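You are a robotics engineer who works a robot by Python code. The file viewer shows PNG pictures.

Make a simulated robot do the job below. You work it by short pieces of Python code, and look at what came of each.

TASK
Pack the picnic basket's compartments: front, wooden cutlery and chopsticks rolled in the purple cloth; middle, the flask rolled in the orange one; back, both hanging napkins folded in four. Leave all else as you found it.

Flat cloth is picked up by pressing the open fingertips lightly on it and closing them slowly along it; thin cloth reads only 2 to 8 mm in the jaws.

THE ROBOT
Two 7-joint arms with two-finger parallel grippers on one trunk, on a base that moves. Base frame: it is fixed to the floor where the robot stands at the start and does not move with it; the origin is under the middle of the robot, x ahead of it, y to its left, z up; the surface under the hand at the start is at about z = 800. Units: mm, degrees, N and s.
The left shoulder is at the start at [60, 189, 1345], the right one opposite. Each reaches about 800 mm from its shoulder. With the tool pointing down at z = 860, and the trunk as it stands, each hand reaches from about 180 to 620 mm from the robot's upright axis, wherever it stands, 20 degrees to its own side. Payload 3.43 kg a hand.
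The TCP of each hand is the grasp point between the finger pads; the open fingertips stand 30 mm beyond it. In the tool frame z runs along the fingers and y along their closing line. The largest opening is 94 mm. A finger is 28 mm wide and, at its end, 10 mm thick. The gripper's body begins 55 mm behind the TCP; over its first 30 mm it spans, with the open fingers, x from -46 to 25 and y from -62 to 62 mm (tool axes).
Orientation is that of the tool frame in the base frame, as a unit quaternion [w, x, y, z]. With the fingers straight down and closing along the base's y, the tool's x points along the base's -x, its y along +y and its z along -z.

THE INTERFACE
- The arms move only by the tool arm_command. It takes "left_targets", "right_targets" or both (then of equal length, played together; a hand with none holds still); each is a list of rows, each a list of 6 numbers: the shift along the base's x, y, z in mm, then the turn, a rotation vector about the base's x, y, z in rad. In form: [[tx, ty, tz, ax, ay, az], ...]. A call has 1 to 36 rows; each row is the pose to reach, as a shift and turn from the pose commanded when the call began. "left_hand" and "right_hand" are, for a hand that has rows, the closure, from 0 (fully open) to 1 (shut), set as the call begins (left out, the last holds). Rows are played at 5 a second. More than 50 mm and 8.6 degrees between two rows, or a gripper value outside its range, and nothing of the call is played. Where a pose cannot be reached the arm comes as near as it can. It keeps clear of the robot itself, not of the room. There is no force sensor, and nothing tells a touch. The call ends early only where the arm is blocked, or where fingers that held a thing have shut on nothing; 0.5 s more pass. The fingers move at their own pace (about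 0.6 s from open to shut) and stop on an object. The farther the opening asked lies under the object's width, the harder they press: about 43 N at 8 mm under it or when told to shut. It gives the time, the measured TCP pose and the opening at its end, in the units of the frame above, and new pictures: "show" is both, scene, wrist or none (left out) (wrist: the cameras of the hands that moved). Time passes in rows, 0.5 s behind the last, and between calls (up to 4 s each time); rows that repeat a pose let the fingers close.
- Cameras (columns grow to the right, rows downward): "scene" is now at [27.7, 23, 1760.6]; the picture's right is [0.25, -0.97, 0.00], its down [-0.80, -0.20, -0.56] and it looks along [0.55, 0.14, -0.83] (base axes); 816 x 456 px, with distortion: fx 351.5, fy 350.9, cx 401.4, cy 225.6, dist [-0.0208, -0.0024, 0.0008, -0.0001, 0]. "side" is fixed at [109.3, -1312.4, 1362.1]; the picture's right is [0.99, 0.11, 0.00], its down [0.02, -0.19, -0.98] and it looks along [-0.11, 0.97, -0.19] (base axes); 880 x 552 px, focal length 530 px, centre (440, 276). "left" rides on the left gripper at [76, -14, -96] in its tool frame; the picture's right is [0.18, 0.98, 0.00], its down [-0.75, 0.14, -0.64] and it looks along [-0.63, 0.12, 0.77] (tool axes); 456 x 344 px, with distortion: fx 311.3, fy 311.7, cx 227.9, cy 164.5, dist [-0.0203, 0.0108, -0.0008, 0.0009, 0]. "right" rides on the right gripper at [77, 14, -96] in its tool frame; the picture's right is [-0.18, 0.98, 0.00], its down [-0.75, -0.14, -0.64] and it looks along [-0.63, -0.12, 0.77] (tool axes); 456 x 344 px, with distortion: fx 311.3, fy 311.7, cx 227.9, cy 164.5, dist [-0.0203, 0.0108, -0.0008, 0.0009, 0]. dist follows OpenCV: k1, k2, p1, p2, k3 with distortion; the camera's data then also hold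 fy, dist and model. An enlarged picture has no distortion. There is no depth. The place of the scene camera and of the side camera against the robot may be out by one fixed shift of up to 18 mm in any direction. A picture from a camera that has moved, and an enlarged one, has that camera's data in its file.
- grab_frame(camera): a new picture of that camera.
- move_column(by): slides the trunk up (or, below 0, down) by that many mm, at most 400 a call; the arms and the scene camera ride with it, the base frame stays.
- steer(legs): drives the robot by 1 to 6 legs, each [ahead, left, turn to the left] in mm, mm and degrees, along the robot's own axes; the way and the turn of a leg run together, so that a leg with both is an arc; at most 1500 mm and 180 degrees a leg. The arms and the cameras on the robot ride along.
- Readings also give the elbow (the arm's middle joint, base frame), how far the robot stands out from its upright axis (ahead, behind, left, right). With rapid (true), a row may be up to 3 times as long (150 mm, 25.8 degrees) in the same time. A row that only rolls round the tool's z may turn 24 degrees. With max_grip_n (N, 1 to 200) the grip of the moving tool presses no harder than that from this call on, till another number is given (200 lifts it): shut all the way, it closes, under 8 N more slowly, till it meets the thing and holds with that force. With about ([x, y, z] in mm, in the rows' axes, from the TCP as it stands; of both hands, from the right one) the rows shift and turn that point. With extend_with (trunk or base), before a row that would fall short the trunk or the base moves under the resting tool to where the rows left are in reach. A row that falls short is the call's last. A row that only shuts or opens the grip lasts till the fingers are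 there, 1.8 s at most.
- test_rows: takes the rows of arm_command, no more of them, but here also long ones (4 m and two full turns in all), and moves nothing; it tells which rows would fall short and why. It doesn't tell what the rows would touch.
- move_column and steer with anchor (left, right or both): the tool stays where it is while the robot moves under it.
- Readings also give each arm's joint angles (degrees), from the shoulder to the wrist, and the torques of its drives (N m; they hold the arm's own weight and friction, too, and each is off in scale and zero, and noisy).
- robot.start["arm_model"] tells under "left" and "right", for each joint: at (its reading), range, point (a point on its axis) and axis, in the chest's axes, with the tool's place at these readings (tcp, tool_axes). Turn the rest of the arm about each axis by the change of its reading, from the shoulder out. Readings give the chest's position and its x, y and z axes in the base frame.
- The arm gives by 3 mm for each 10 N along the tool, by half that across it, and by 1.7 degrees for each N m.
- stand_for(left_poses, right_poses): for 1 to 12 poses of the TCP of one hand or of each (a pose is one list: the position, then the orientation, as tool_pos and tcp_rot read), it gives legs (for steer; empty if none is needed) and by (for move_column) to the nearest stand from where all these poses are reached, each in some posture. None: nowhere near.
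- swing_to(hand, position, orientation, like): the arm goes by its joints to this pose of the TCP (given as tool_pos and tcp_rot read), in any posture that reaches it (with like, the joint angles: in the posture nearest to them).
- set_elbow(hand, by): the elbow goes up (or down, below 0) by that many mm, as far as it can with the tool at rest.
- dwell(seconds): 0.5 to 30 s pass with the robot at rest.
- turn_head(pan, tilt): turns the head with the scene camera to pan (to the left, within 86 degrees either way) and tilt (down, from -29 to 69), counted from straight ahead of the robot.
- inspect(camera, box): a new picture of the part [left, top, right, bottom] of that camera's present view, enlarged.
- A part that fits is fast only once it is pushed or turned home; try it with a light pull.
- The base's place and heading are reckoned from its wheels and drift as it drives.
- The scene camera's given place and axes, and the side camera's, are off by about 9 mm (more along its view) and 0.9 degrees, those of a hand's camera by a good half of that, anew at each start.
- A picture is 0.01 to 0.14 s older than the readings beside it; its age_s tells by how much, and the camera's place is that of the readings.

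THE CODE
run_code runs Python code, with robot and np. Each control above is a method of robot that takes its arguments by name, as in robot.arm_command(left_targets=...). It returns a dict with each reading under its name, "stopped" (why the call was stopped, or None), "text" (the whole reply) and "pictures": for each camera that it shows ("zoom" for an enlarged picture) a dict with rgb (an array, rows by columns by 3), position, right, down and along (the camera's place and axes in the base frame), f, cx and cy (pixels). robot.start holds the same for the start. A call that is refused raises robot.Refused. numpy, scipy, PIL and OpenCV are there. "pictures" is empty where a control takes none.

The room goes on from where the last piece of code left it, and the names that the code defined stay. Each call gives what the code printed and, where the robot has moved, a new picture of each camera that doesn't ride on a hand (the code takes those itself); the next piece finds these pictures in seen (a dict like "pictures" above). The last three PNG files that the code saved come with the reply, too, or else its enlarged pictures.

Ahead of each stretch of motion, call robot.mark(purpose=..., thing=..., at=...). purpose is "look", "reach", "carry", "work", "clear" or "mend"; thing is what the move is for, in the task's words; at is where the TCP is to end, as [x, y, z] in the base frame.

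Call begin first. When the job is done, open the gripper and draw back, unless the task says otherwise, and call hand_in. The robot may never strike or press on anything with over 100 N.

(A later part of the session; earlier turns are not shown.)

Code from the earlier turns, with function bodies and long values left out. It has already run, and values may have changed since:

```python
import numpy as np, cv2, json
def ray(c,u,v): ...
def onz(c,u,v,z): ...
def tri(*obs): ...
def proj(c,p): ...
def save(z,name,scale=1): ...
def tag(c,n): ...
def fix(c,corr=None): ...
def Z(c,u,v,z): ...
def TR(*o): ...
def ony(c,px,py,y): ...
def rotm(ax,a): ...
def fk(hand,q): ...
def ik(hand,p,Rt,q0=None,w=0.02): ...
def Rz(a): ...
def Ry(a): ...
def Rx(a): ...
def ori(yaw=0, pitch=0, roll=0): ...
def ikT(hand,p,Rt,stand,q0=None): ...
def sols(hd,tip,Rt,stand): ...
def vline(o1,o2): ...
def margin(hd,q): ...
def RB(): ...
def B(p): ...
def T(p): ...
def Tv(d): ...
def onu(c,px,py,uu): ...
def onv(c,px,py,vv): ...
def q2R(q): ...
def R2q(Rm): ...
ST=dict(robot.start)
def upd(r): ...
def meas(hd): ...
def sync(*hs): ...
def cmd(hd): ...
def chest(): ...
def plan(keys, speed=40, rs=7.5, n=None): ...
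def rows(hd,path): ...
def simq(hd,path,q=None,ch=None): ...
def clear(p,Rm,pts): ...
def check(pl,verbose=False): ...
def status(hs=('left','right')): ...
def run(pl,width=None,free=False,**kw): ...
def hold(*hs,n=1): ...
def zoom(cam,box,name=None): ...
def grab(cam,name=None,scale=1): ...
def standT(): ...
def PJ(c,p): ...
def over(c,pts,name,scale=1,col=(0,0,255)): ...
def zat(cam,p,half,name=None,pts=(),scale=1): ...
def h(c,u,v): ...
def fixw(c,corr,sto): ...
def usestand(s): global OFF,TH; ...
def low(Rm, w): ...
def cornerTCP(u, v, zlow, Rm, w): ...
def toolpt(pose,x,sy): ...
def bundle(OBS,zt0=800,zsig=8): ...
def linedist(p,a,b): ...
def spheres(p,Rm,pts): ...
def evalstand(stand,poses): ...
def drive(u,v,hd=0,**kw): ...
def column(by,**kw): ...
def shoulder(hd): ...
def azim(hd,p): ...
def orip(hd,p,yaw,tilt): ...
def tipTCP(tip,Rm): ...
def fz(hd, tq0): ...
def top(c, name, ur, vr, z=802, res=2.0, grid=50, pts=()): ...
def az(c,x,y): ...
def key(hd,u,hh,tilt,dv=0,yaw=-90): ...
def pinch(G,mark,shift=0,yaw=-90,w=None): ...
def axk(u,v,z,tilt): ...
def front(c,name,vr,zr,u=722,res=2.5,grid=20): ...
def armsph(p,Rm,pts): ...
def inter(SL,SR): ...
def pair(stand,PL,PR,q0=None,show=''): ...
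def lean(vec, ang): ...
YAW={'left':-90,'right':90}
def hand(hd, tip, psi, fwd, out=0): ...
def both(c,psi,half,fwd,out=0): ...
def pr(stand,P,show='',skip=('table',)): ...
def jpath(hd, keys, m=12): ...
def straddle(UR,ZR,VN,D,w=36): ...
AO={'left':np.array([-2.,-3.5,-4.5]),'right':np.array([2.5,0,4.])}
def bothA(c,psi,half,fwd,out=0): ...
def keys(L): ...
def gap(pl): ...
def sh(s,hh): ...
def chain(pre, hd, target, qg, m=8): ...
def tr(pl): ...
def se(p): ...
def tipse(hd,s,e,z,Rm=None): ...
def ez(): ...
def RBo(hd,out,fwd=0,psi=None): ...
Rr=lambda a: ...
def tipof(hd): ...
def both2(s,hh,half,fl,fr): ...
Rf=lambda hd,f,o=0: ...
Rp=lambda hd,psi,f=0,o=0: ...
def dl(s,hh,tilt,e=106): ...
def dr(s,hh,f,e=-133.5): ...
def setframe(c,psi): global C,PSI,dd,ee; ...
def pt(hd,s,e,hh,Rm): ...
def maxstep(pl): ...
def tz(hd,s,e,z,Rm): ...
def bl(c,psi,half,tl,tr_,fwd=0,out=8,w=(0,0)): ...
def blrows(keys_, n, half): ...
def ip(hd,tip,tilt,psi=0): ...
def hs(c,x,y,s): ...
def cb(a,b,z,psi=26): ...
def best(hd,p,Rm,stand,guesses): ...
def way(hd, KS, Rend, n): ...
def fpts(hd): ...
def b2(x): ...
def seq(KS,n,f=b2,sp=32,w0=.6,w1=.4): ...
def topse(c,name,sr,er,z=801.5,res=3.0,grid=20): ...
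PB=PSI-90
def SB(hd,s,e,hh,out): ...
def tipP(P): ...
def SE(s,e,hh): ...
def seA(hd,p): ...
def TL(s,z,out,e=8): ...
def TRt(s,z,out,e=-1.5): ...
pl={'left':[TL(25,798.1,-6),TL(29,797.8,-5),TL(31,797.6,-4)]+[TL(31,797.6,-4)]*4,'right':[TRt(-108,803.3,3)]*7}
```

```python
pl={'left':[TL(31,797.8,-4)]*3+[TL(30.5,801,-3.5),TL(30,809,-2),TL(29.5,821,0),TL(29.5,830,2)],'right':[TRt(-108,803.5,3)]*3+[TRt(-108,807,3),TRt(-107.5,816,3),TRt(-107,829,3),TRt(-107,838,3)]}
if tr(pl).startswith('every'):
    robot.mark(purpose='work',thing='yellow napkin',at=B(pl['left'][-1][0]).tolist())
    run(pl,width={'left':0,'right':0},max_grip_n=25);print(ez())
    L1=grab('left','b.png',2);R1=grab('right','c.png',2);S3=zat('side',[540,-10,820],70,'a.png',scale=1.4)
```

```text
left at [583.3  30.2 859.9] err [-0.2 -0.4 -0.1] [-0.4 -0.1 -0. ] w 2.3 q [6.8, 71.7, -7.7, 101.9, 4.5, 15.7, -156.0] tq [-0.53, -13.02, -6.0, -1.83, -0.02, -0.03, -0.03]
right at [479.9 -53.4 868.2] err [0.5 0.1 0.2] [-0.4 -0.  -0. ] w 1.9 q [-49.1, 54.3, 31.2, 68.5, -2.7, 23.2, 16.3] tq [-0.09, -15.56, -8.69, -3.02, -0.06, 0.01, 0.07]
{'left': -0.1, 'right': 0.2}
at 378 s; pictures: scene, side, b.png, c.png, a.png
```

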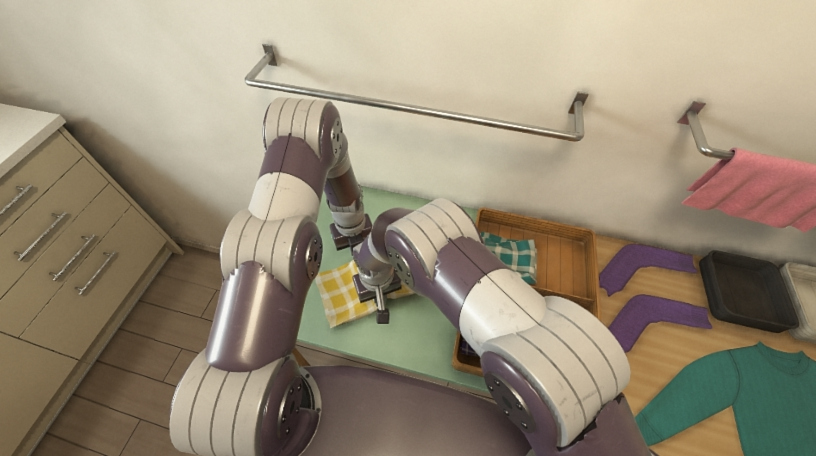

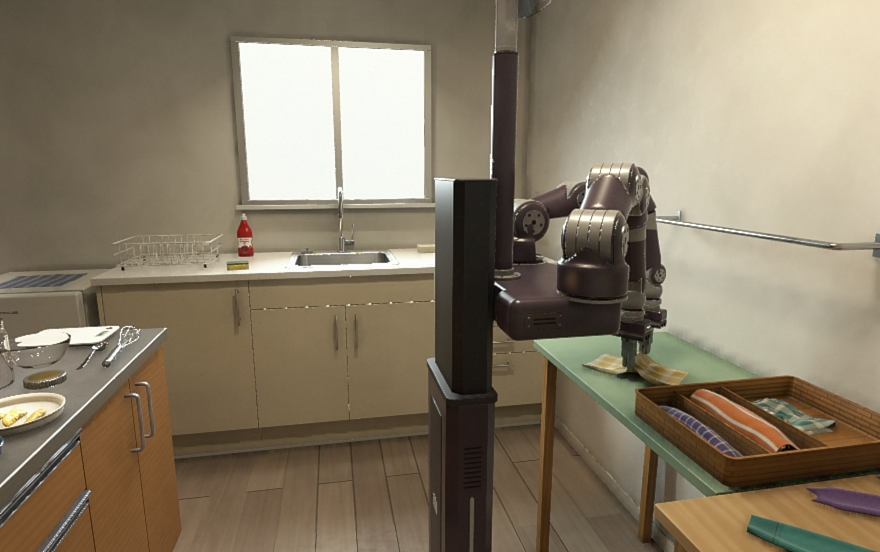

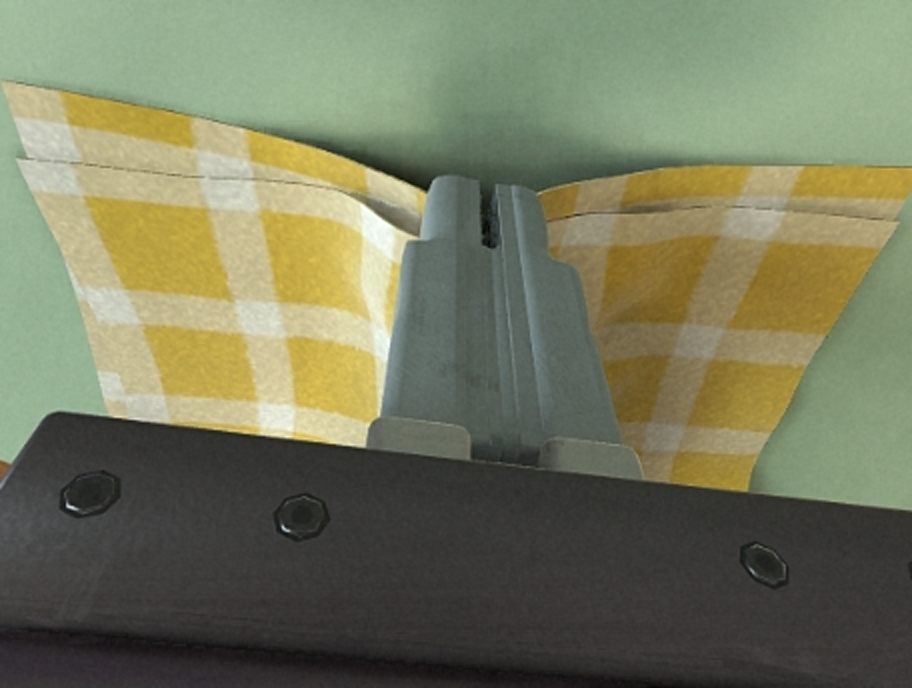

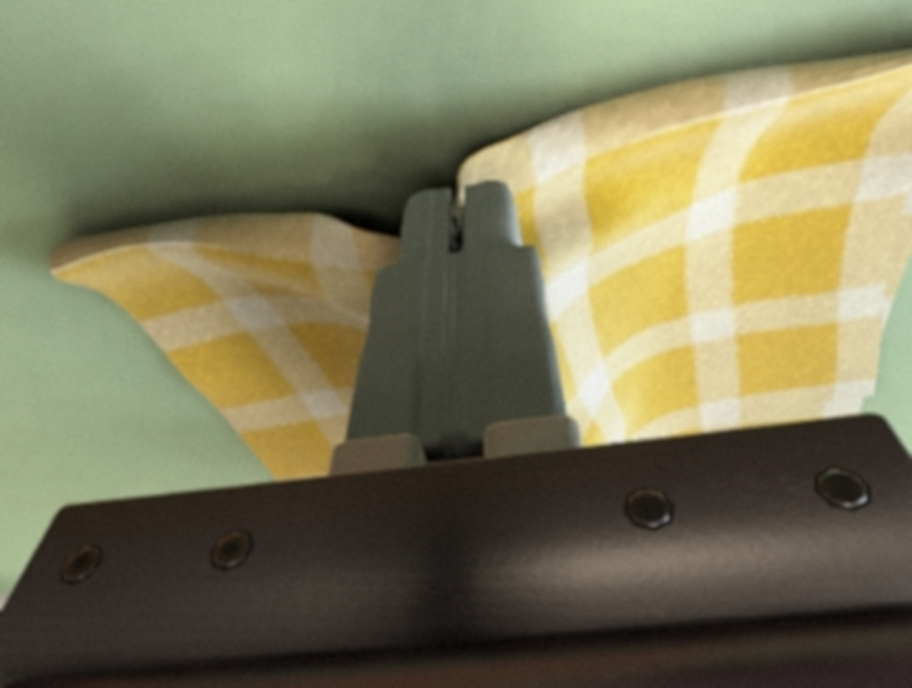

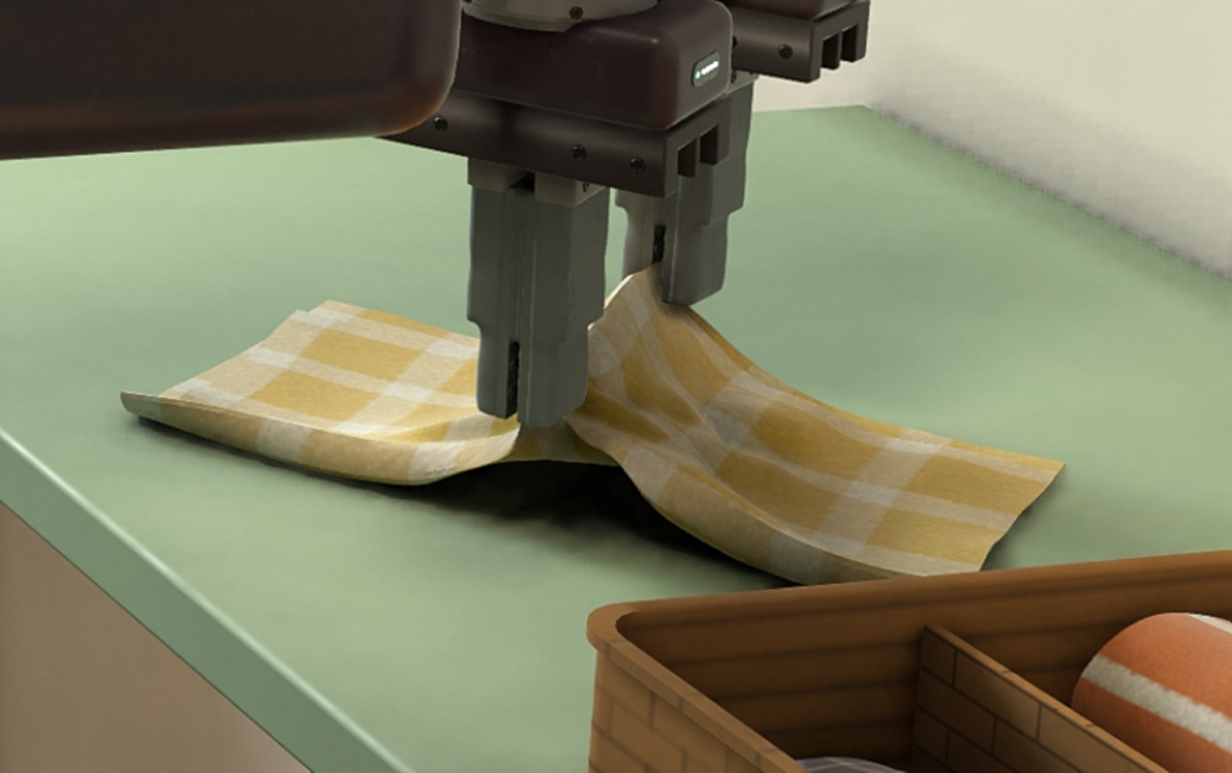

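```python
HBY=67.5
c0=(tipof('left')-AO['left']+tipof('right')-AO['right'])/2;print(c0)
KS=[[*c0,-52,0,0,0,2,1,1],[530,-12,880,-49,0,5,0,4,1,0],[530,-22,950,-44,2,24,2,6,1,0],[548,-70,1015,-27,14,33,12,8,0,0],[600,-150,1032,-4,40,45,42,8,0,.5],[650,-235,1032,15,48,48,48,8,.6,1]]
pl=blrows(KS,21,HBY)
check(pl,True);gap(pl);print(maxstep(pl))
```

```text
[531.4  -9.6 834.2]
left 21 rows; err 0.1 end q [-27.6  43.2  -4.1 131.9  26.6 -39.2 -77.4] max dq [ 5.4  5.2  1.8  5.7 10.6  8.2 14.5] {}
    [582.3  29.7 876.5] [   6.9   69.6   -8.2  103.2    4.8   17.8 -152.2] 0.0
    [580.7  30.2 901.9] [   7.3   65.9   -8.9  105.4    5.9   20.9 -152. ] 0.0
    [579.8  29.9 923.3] [   7.6   62.9   -9.6  107.2    6.8   23.3 -151.6] 0.0
    [578.9  29.  942.5] [   7.9   60.1  -10.2  108.8    8.    25.2 -151.8] 0.0
    [577.7  27.7 960.3] [   8.2   57.5  -10.7  110.4    9.6   26.8 -152.2] 0.0
    [576.   25.7 977.9] [   8.5   54.8  -11.2  112.2   11.5   28.1 -152.3] 0.0
    [574.1  19.6 997.7] [   7.9   50.9  -11.4  115.7   13.2   26.5 -149.9] 0.0
    [ 572.     8.7 1017.6] [   5.5   45.7  -11.2  121.4   12.6   20.4 -142.6] 0.0
    [ 570.1   -4.3 1033.2] [   2.    41.   -10.8  127.1    6.1   12.2 -128.2] 0.0
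    [ 569.4  -15.5 1040.6] [  -0.3   38.6  -10.2  130.6   -0.4    6.2 -115.1] 0.0
    [ 569.7  -25.1 1044.4] [  -1.7   36.6   -8.4  132.6   -3.1    0.4 -107.5] 0.1
    [ 570.9  -34.3 1047.3] [  -3.1   35.5   -7.5  135.2    0.5   -6.2 -106.3] 0.0
    [ 572.7  -43.8 1049.4] [  -4.5   34.9   -6.4  137.3    0.3  -13.3 -101.4] 0.0
    [ 575.3  -53.9 1050.6] [ -5.9  34.8  -5.3 139.    0.2 -20.4 -96.6] 0.0
    [ 578.6  -65.2 1051.1] [ -7.5  35.3  -4.2 140.    0.1 -26.9 -91.5] 0.0
    [ 582.4  -78.2 1050.7] [ -9.2  36.2  -3.3 140.2   0.1 -32.3 -86. ] 0.0
    [ 586.9  -93.9 1049.9] [-11.3  37.4  -2.6 139.7   0.  -36.4 -79.7] 0.0
    [ 592.7 -113.7 1049. ] [-14.3  38.9  -2.3 138.6   1.9 -39.5 -74.3] 0.0
    [ 599.4 -137.6 1048.3] [-19.3  40.5  -2.4 136.5   8.8 -40.9 -72.2] 0.0
    [ 605.4 -159.5 1047.9] [-24.6  42.2  -3.3 133.8  19.4 -40.1 -74.5] 0.0
    [ 608.6 -171.3 1047.9] [-27.6  43.2  -4.1 131.9  26.6 -39.2 -77.4] 0.0
right 21 rows; err 0.0 end q [ -2.5  21.2  36.2 103.7 -34.4 -31.9 -68.7] max dq [ 6.8  6.5  3.5  5.8 15.4  8.2 10.3] {}
    [480.  -53.5 885. ] [-48.7  52.2  30.8  69.7  -0.6  25.1   9.9] 0.0
    [479.8 -57.5 910.4] [-48.2  46.1  32.3  74.6  -0.1  22.5   7.3] 0.0
    [479.3 -62.2 931.6] [-47.9  39.7  34.7  80.1  -0.1  16.6   5.6] 0.0
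    [478.2 -67.6 950.1] [-47.5  33.2  37.8  85.9  -0.1   8.4   4.2] 0.0
    [477.2 -73.6 967.1] [-47.1  27.1  41.3  90.7  -1.7   0.5   4. ] 0.0
    [477.3 -80.5 983.9] [-46.4  22.4  43.   94.9   0.2  -4.8  -0.3] 0.0
    [ 481.5  -92.7 1003.1] [-44.9  17.8  43.7  98.7   0.1  -7.5  -5.2] 0.0
    [ 489.6 -109.7 1022.4] [-42.4  13.4  44.  102.3   0.1  -9.2 -12.4] 0.0
    [ 499.5 -127.7 1037.8] [-39.7  10.   44.2 105.    0.1 -10.7 -20.2] 0.0
    [ 508.8 -143.2 1045.1] [-37.2   8.1  44.8 106.7   0.1 -13.  -27. ] 0.0
    [ 518.  -156.3 1049. ] [-35.1   7.1  45.2 107.6   1.4 -15.  -34.2] 0.0
    [ 527.7 -168.2 1052.4] [-33.5   7.   44.8 108.3   5.  -16.4 -43. ] 0.0
    [ 537.9 -179.5 1055.1] [-32.3   7.7  43.6 109.2  10.4 -18.1 -53.4] 0.0
    [ 548.8 -191.  1057. ] [-31.2   9.   42.1 110.1  15.6 -20.5 -63.7] 0.0
    [ 560.6 -203.5 1057.9] [-29.9  10.2  41.4 110.5  18.6 -23.5 -72.1] 0.0
    [ 573.5 -217.8 1057.9] [-27.6  11.1  41.5 110.2  17.9 -26.3 -77.9] 0.0
    [ 588.2 -234.8 1057.4] [-23.9  11.9  42.1 109.3  13.1 -28.2 -81.2] 0.0
    [ 605.3 -255.4 1056.8] [-18.7  13.   42.5 107.8   4.2 -29.6 -82. ] 0.0
    [ 624.5 -279.  1056.3] [-11.9  15.3  41.5 106.1 -10.  -30.5 -78.9] 0.0
    [ 641.1 -299.4 1056. ] [ -5.7  18.8  38.5 104.6 -25.5 -31.4 -72.9] 0.0
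    [ 649.7 -309.9 1055.9] [ -2.5  21.2  36.2 103.7 -34.4 -31.9 -68.7] 0.0
every row is in reach
gap [45 51 61 74 85 94 97 92 84 81 79 77 74 71 70 70 72 76 80 82 82]
(np.float64(8.135436956307691), np.float64(30.36695097831386))
at 378 s; pictures: scene, side
```

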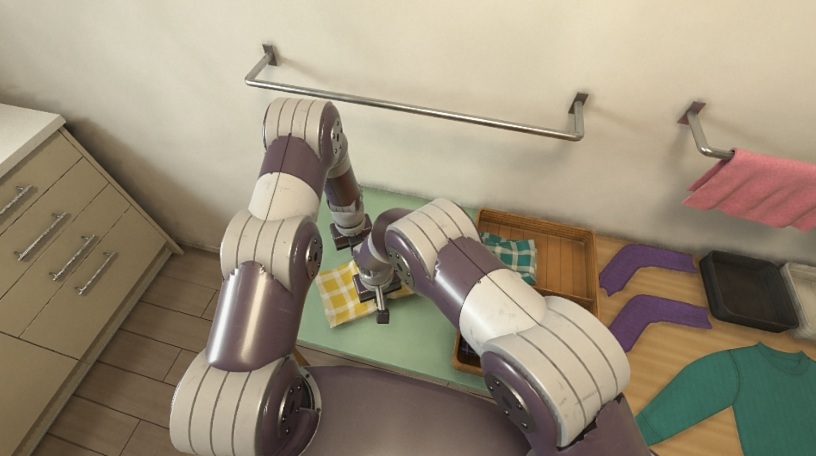

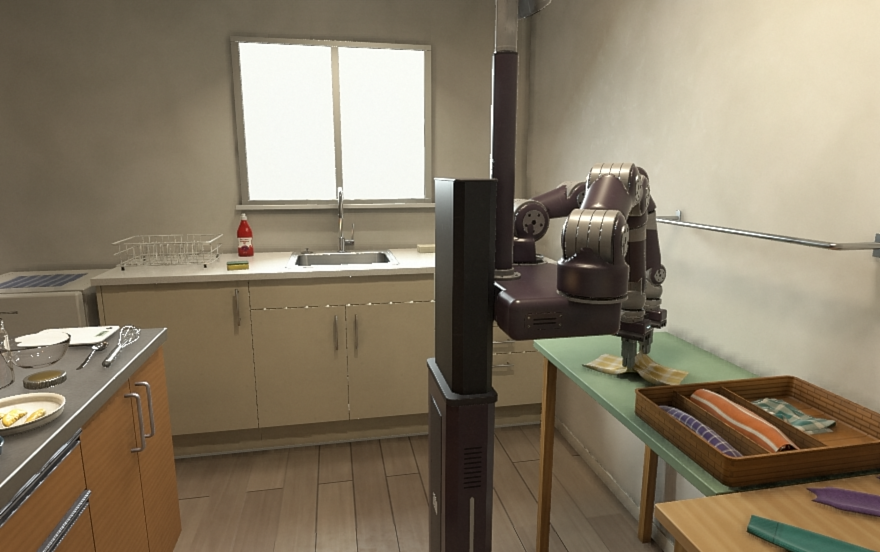

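```python
KS=[[*c0,-52,0,0,0,2,1,1],[530,-12,880,-49,0,5,0,4,1,0],[531,-22,950,-44,2,22,2,6,1,0],[552,-72,1015,-27,14,32,12,8,0,0],[612,-160,1032,-4,40,45,42,8,0,.4],[678,-255,1032,15,48,48,48,8,.4,.6]]
pl=blrows(KS,22,HBY);print(maxstep(pl),tr(pl));check(pl);gap(pl)
qe={hd:simq(hd,pl[hd])[-1][0] for hd in YAW}
ST0=dict(ST)
try:
    st=np.array([122,-222,0.]);a=-15
    ST['chest position']=(B(st+Rz(a)@[4.3,0,0])+[0,0,1228]).tolist();ST['chest axes']=(RB()@Rz(a)).T.tolist()
    cc=st+Rz(a)@(np.array([678,-255,1032.])-[119.2,-201.6,0]);print(cc)
    VC=-457
    K2=[[*cc,0,48,48,48,8,.4,.6],[715,-448,1012,0,50,50,50,8,.4,.6],[755,VC,972,0,52,52,52,8,.4,.6],[787,VC,957,0,53,53,53,8,.4,.6],[768,VC,943,0,49,49,49,8,.3,.4],[742,VC,932,0,44,44,44,8,.1,.1],[713,VC,905,0,36,36,36,8,0,0],[679,VC,870,0,25,25,25,8,0,0],[652,VC,844,0,14,14,14,8,0,0],[641,VC,834,0,9,9,9,8,0,0]]
    P2=keys([bl(x[:3],x[3],HBY,x[4],x[5],x[6],x[7],(x[8],x[9])) for x in K2])
    for hd in YAW:
        for (p,Rm),x in zip(P2[hd],simq(hd,P2[hd],q=qe[hd])): print(hd,p,x[0],round(x[1],1),{k:int(v) for k,v in clear(p,Rm,x[2]).items() if v<50})
finally:
    ST.update(ST0)
```

```text
(np.float64(7.755922131390859), np.float64(29.491982251672592)) every row is in reach
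left 22 rows; err 0.0 end q [-25.7  46.4  -7.  126.6  20.2 -33.9 -72.2] max dq [ 3.7  4.9  1.   5.4  7.2  7.7 14.3] {}
right 22 rows; err 0.0 end q [ -2.5  22.8  36.5  98.1 -27.5 -26.8 -74.7] max dq [5.  6.6 2.8 5.8 9.6 7.5 9.5] {}
every row is in reach
gap [45 51 60 72 83 91 93 89 82 79 78 76 74 72 71 71 73 76 79 80 80 80]
[ 647.9 -418.2 1032. ]
left [ 626.1 -344.7 1047.9] [-25.7  46.   -7.2 126.7  20.2 -33.3 -72.5] 0.0 {}
left [ 692.4 -374.5 1027.1] [-23.4  57.   -9.9 110.6  22.6 -27.7 -77.9] 0.0 {}
left [ 731.6 -383.6  986.3] [-21.6  67.4 -10.5  99.   21.7 -28.  -79. ] 0.0 {}
left [ 763.1 -383.8  970.9] [-19.7  73.3 -11.7  90.7  22.3 -25.6 -81.7] 0.0 {}
left [ 745.8 -383.3  958.4] [-19.7  72.5 -11.1  92.6  17.4 -22.9 -75.5] 0.0 {}
left [ 722.3 -382.2  949.2] [-19.3  70.7 -10.4  95.6   6.1 -19.6 -62.6] 0.0 {}
left [ 696.6 -382.9  924.8] [-20.1  71.8 -10.4  94.9  -0.1 -12.2 -54.8] 0.0 {}
left [ 666.9 -385.4  892.7] [-22.1  75.  -10.9  90.4   2.4   0.5 -55.3] 0.0 {}
left [ 644.3 -388.5  868.6] [-23.8  79.8 -12.3  82.9   0.1  15.6 -51.3] 0.0 {'basket': 46}
left [ 635.4 -390.   859.1] [-24.6  82.6 -13.   78.3   0.1  23.2 -50.5] 0.0 {'basket': 40}
right [ 628.2 -487.1 1056.1] [ -2.6  22.2  36.3  98.6 -27.4 -26.4 -74.5] 0.0 {}
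right [ 694.6 -516.5 1035.4] [ -0.8  37.1  29.3  84.5 -34.3 -23.1 -68.6] 0.0 {}
right [ 734.  -525.5  994.6] [ -0.9  49.9  26.2  72.9 -34.3 -23.3 -68.3] 0.0 {}
right [ 765.6 -525.5  979.1] [ -1.7  58.7  21.2  65.1 -37.7 -20.7 -63.8] 0.0 {}
right [ 748.  -524.   966.8] [ -2.8  55.6  25.3  65.8 -29.2 -16.9 -71.9] 0.0 {}
right [ 723.9 -521.8  957.6] [ -4.7  51.2  30.1  67.3  -9.1 -12.5 -91. ] 0.0 {}
right [ 698.1 -521.4  933.3] [  -4.9   51.8   29.7   68.4    0.1   -5.9 -100.2] 0.0 {}
right [ 669.  -522.2  901.2] [  -4.3   55.4   27.7   66.9   -0.2    5.1 -100.5] 0.0 {}
right [ 647.4 -523.1  877.1] [  -3.8   60.8   24.    62.9   -0.1   18.4 -101.1] 0.0 {}
right [ 638.9 -523.6  867.6] [  -3.6   64.    21.9   60.3   -0.1   24.9 -101.4] 0.0 {'basket': 47}
at 378 s; pictures: scene, side
```

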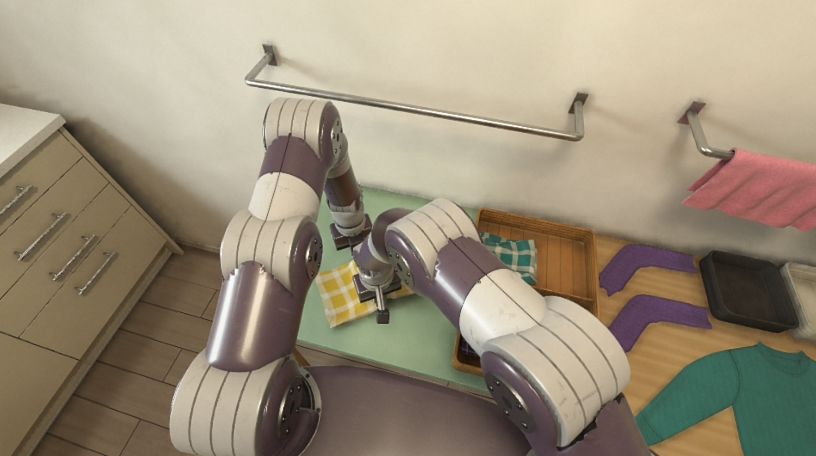

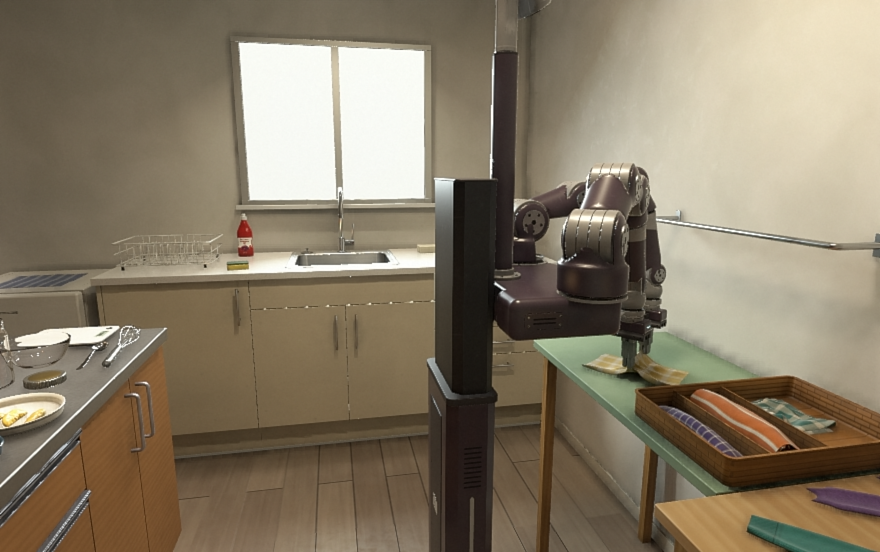

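```python
HBY=65.5
pl=blrows(KS,22,HBY)
if tr(pl).startswith('every') and maxstep(pl)[0]<8.5:
    robot.mark(purpose='carry',thing='yellow napkin',at=B(pl['right'][-1][0]).tolist())
    run(pl)
    L1=grab('left','b.png',2);R1=grab('right','c.png',2);S3=zat('side',[680,-255,960],75,'a.png',scale=1.4)
```

```text
left at [ 637.8 -192.6 1047.7] err [ 0.3 -1.5 -0.2] [ 0.1 -0.1 -0.4] w 2.3 q [-25.9, 38.2, 9.5, 117.5, 20.2, -33.1, -72.6] tq [-0.19, -10.88, -6.26, -2.76, -0.03, -0.78, -0.02]
right at [ 676.7 -325.2 1056.1] err [ 0.3  0.2 -0. ] [-0.1 -0.2  0.1] w 1.9 q [-3.1, 40.5, 4.5, 118.4, -21.9, -32.3, -80.6] tq [-0.34, -13.59, -8.18, -3.25, 0.01, -0.89, 0.06]
at 385 s; pictures: scene, side, b.png, c.png, a.png
```

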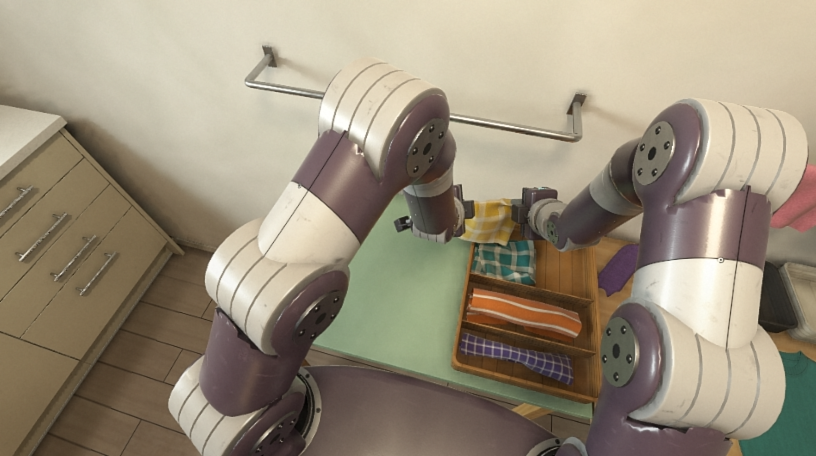

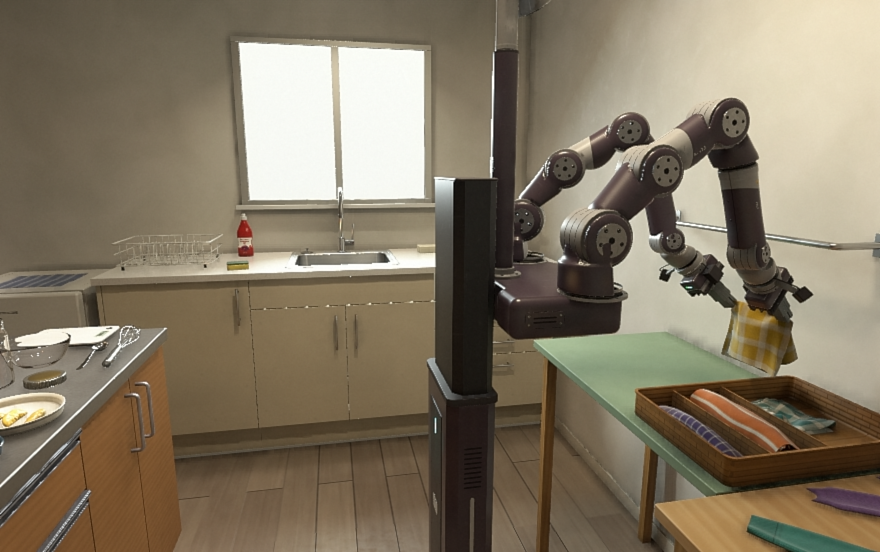

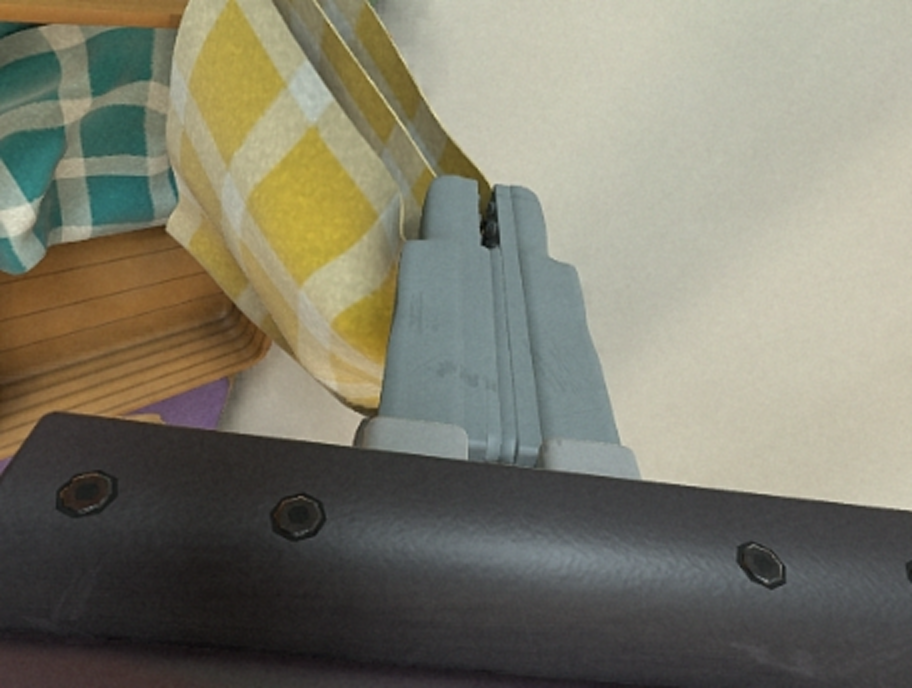

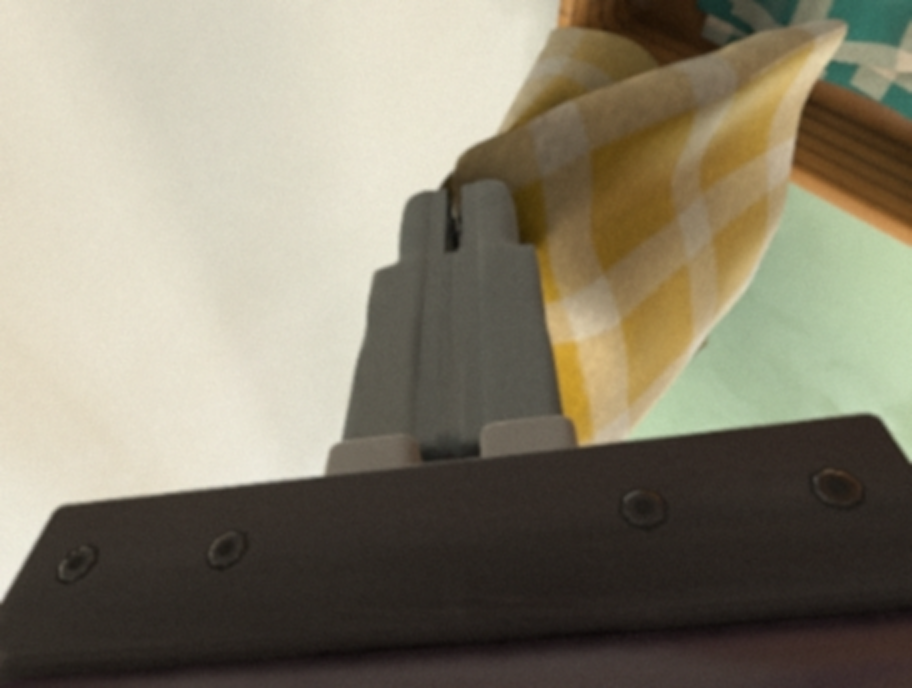

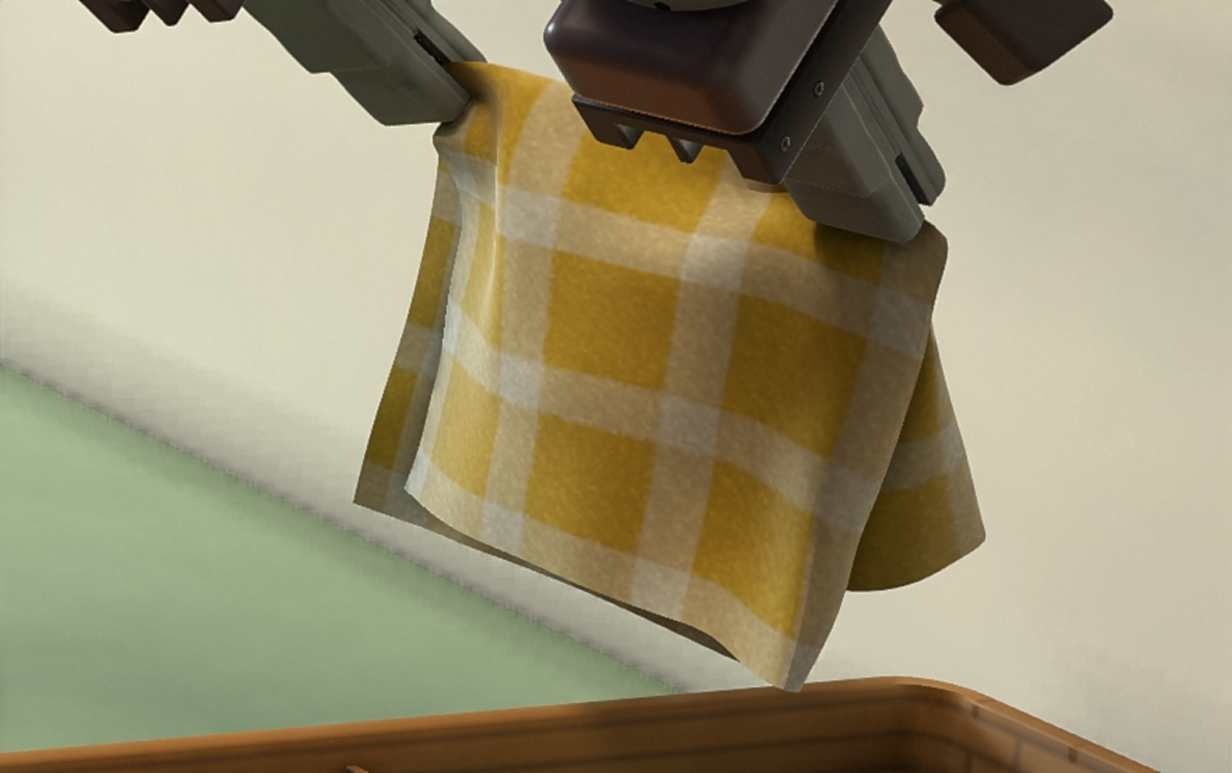

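```python
SA=zat('scene',[600,-400,859],110,None);top(SA,'a.png',(360,830),(-600,-220),z=859,res=2,grid=50)
robot.mark(purpose='carry',thing='yellow napkin',at=B([648,-485,1056]).tolist())
drive(122,-222,-15);status()
SB_=zat('scene',[600,-400,859],110,None);top(SB_,'b.png',(360,830),(-600,-220),z=859,res=2,grid=50)
S3=zat('side',[680,-440,920],90,'c.png',scale=1.4)
```

```text
None stand (array([ 125.9, -220. ]), np.float64(-15.467874573283098))
left at [ 626.5 -344.4 1047.5] err [0. 0. 0.] [0. 0. 0.] w 2.3 q [-25.8, 38.2, 9.5, 117.5, 20.2, -33.1, -72.5] tq [-1.0, -10.73, -6.35, -2.91, 0.07, -0.83, -0.07]
right at [ 630.3 -482.2 1056.2] err [0. 0. 0.] [0. 0. 0.] w 1.9 q [-3.1, 40.5, 4.5, 118.4, -21.9, -32.3, -80.6] tq [0.4, -14.07, -8.03, -3.13, 0.06, -0.96, 0.05]
at 388 s; pictures: scene, side, a.png, b.png, c.png
```

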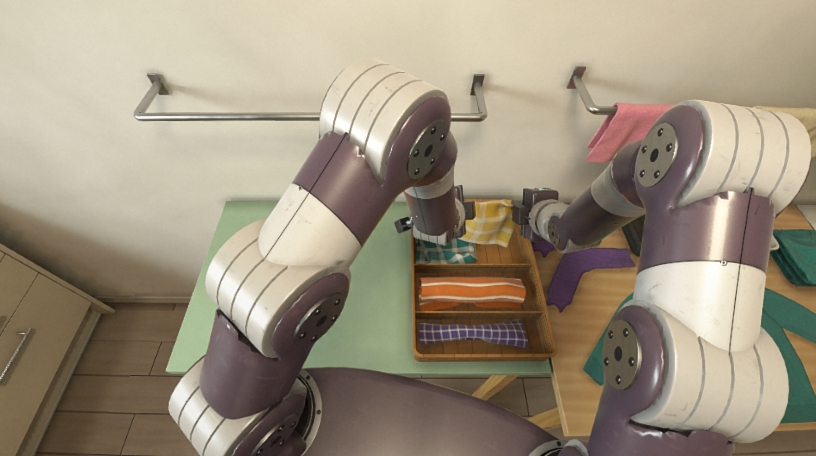

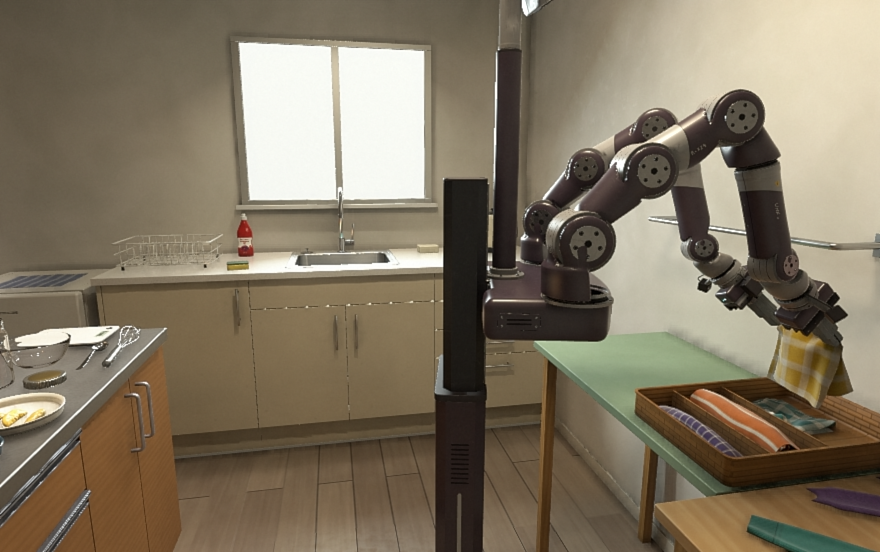

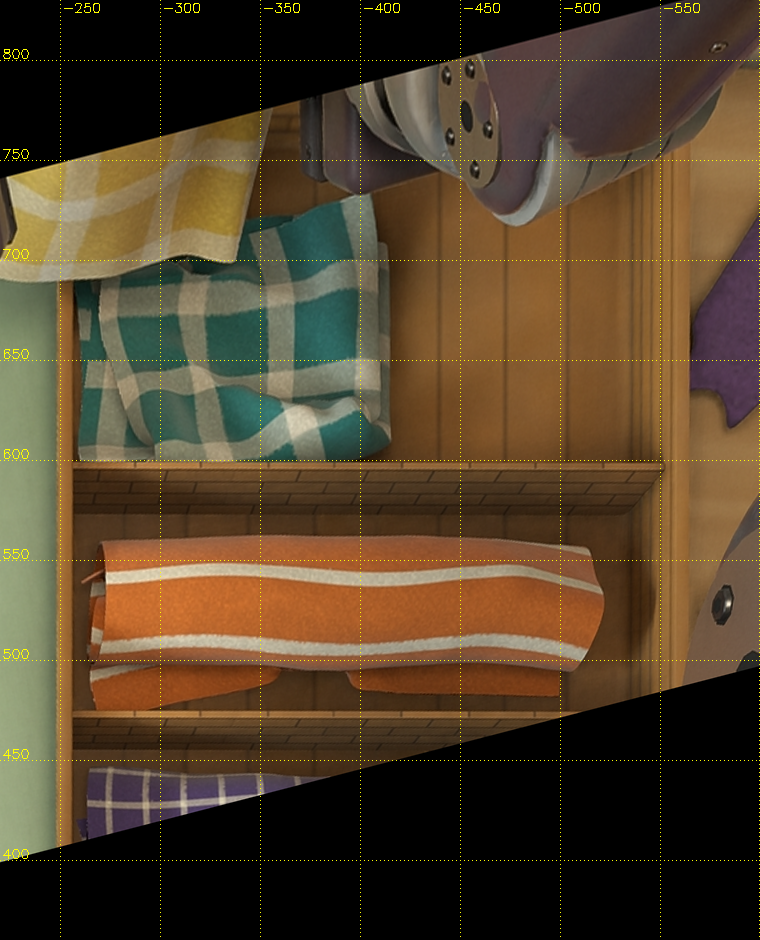

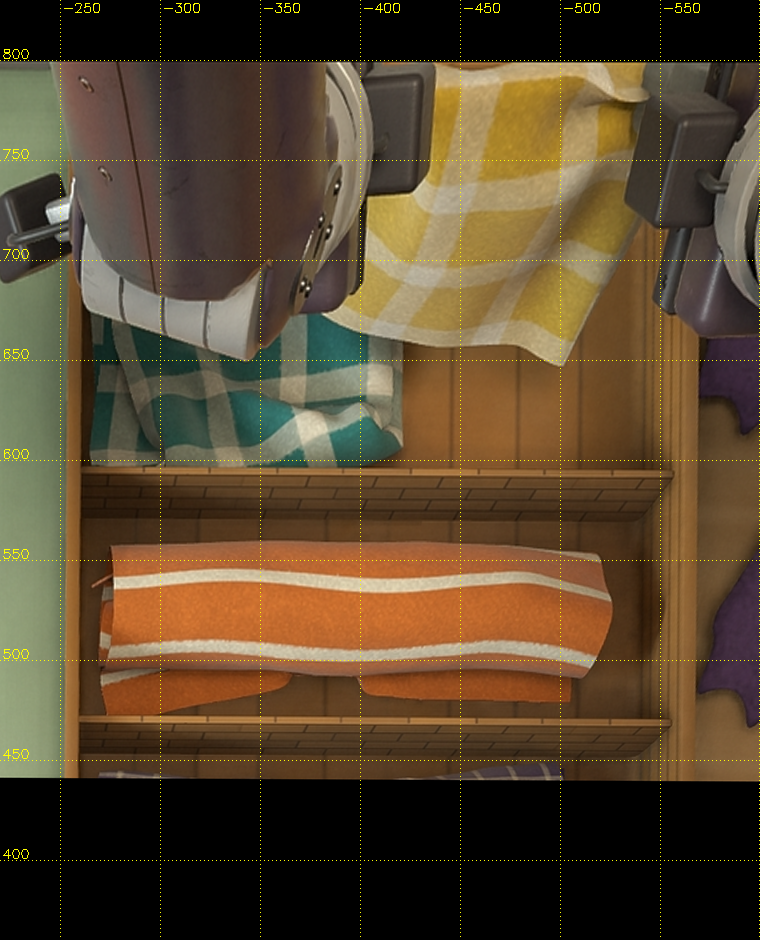

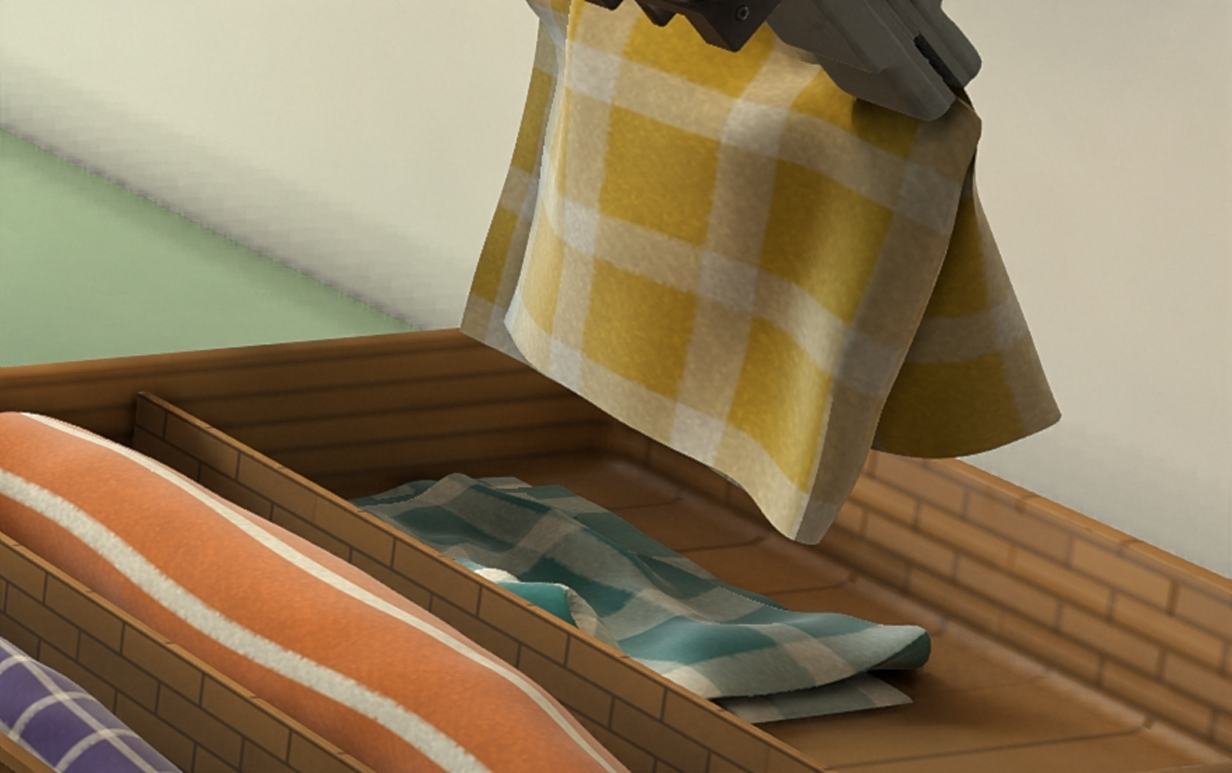

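```python
L1=grab('left','b.png',2);R1=grab('right','c.png',2);S1=zat('scene',[670,-420,900],60,'a.png',scale=1.5)
print(tipof('left'),tipof('right'))
```

```text
[ 646.3 -354.1 1027.1] [ 652.5 -480.8 1036.1]
at 389 s; pictures: b.png, c.png, a.png
```

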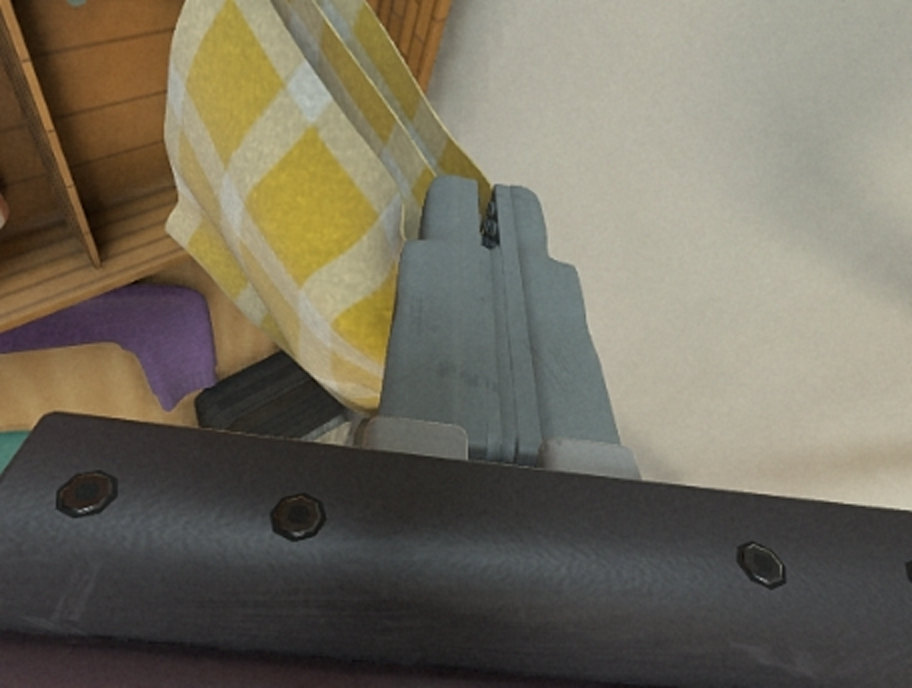

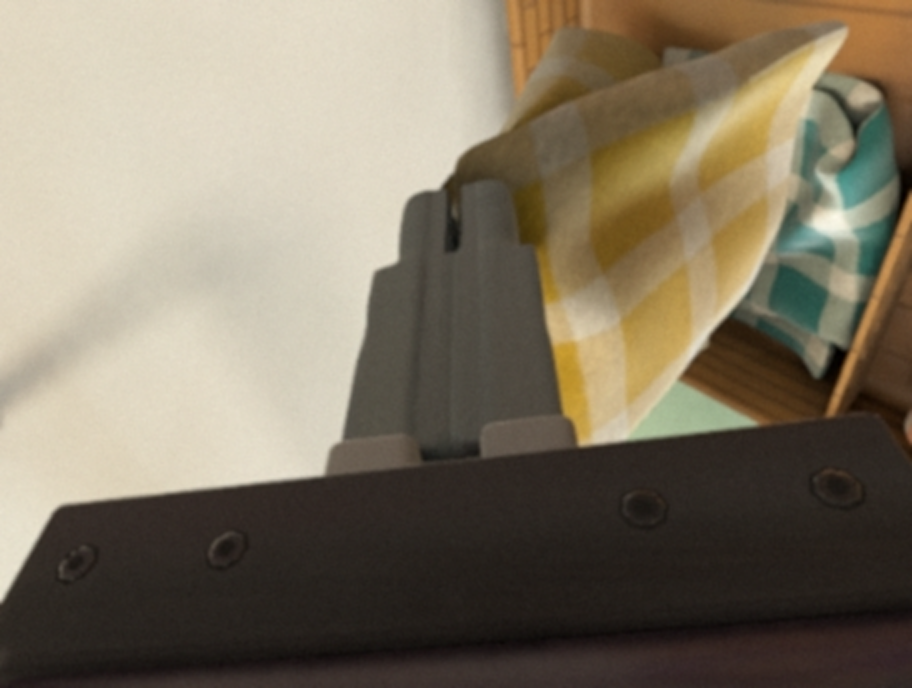

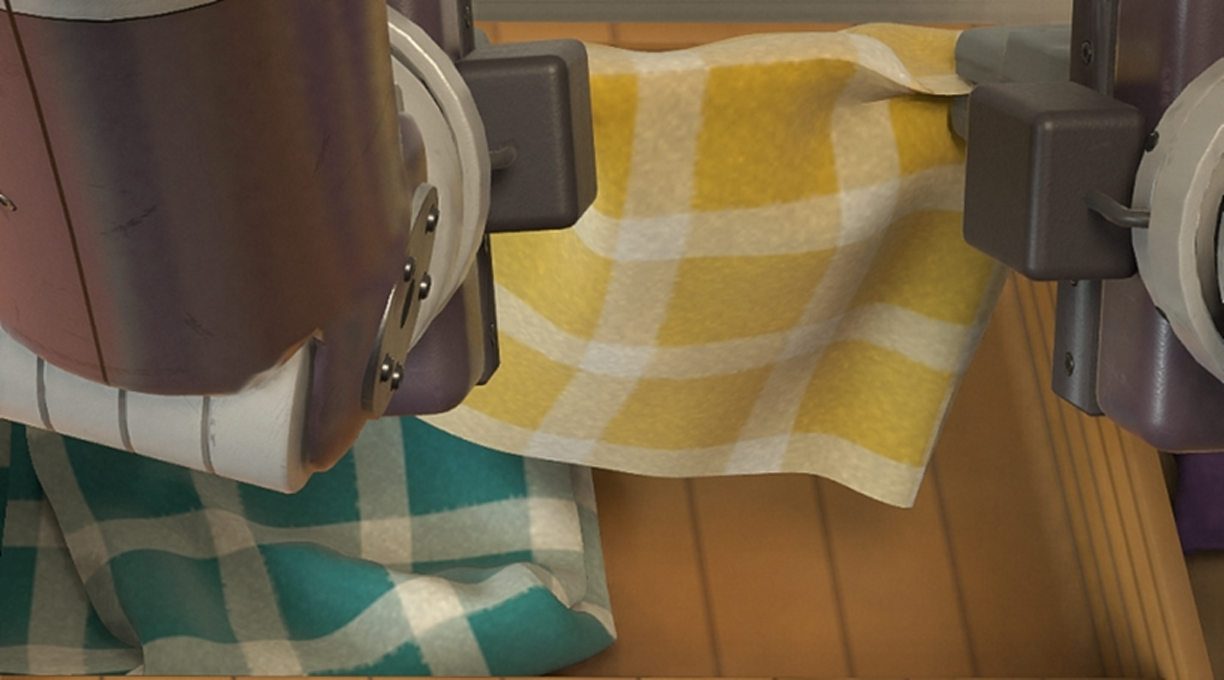

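```python
print('near R',TR(hs(S1,911,506,1.5),h(R1,846,26)),TR(hs(S1,911,506,1.5),hs(S3,812,543,1.4)))
print('far R',TR(h(R1,560,28),hs(S3,1060,418,1.4)))
print('near L inner',TR(h(R1,705,347),hs(S3,462,330,1.4)))
print('teal far R corner',TR(hs(SA,*(PJ(SA,[733,-405,859])),1),hs(S3,925,630,1.4)))
print('right wall rim inner',Z(S1,1150/1.5,640/1.5,859),'floor line',Z(S1,1093/1.5,640/1.5,810),'far rim',Z(S1,700/1.5,45/1.5,859),Z(S1,700/1.5,24/1.5,859))
```

```text
near R (array([ 627. , -489.2,  894.3]), [3.3, 3.3]) (array([ 624.7, -490.6,  897. ]), [3.0, 3.0])
far R (array([ 715.6, -487.4,  927.5]), [1.3, 1.3])
near L inner (array([ 660.2, -331.2,  896.3]), [0.7, 0.7])
teal far R corner (array([ 762.6, -416.5,  820.3]), [1.2, 1.2])
right wall rim inner [ 605.4 -555.4  859. ] floor line [ 632.9 -561.4  810. ] far rim [ 796.5 -470.4  859. ] [ 804.1 -471.5  859. ]
at 389 s; pictures: none, as the robot has not moved
```

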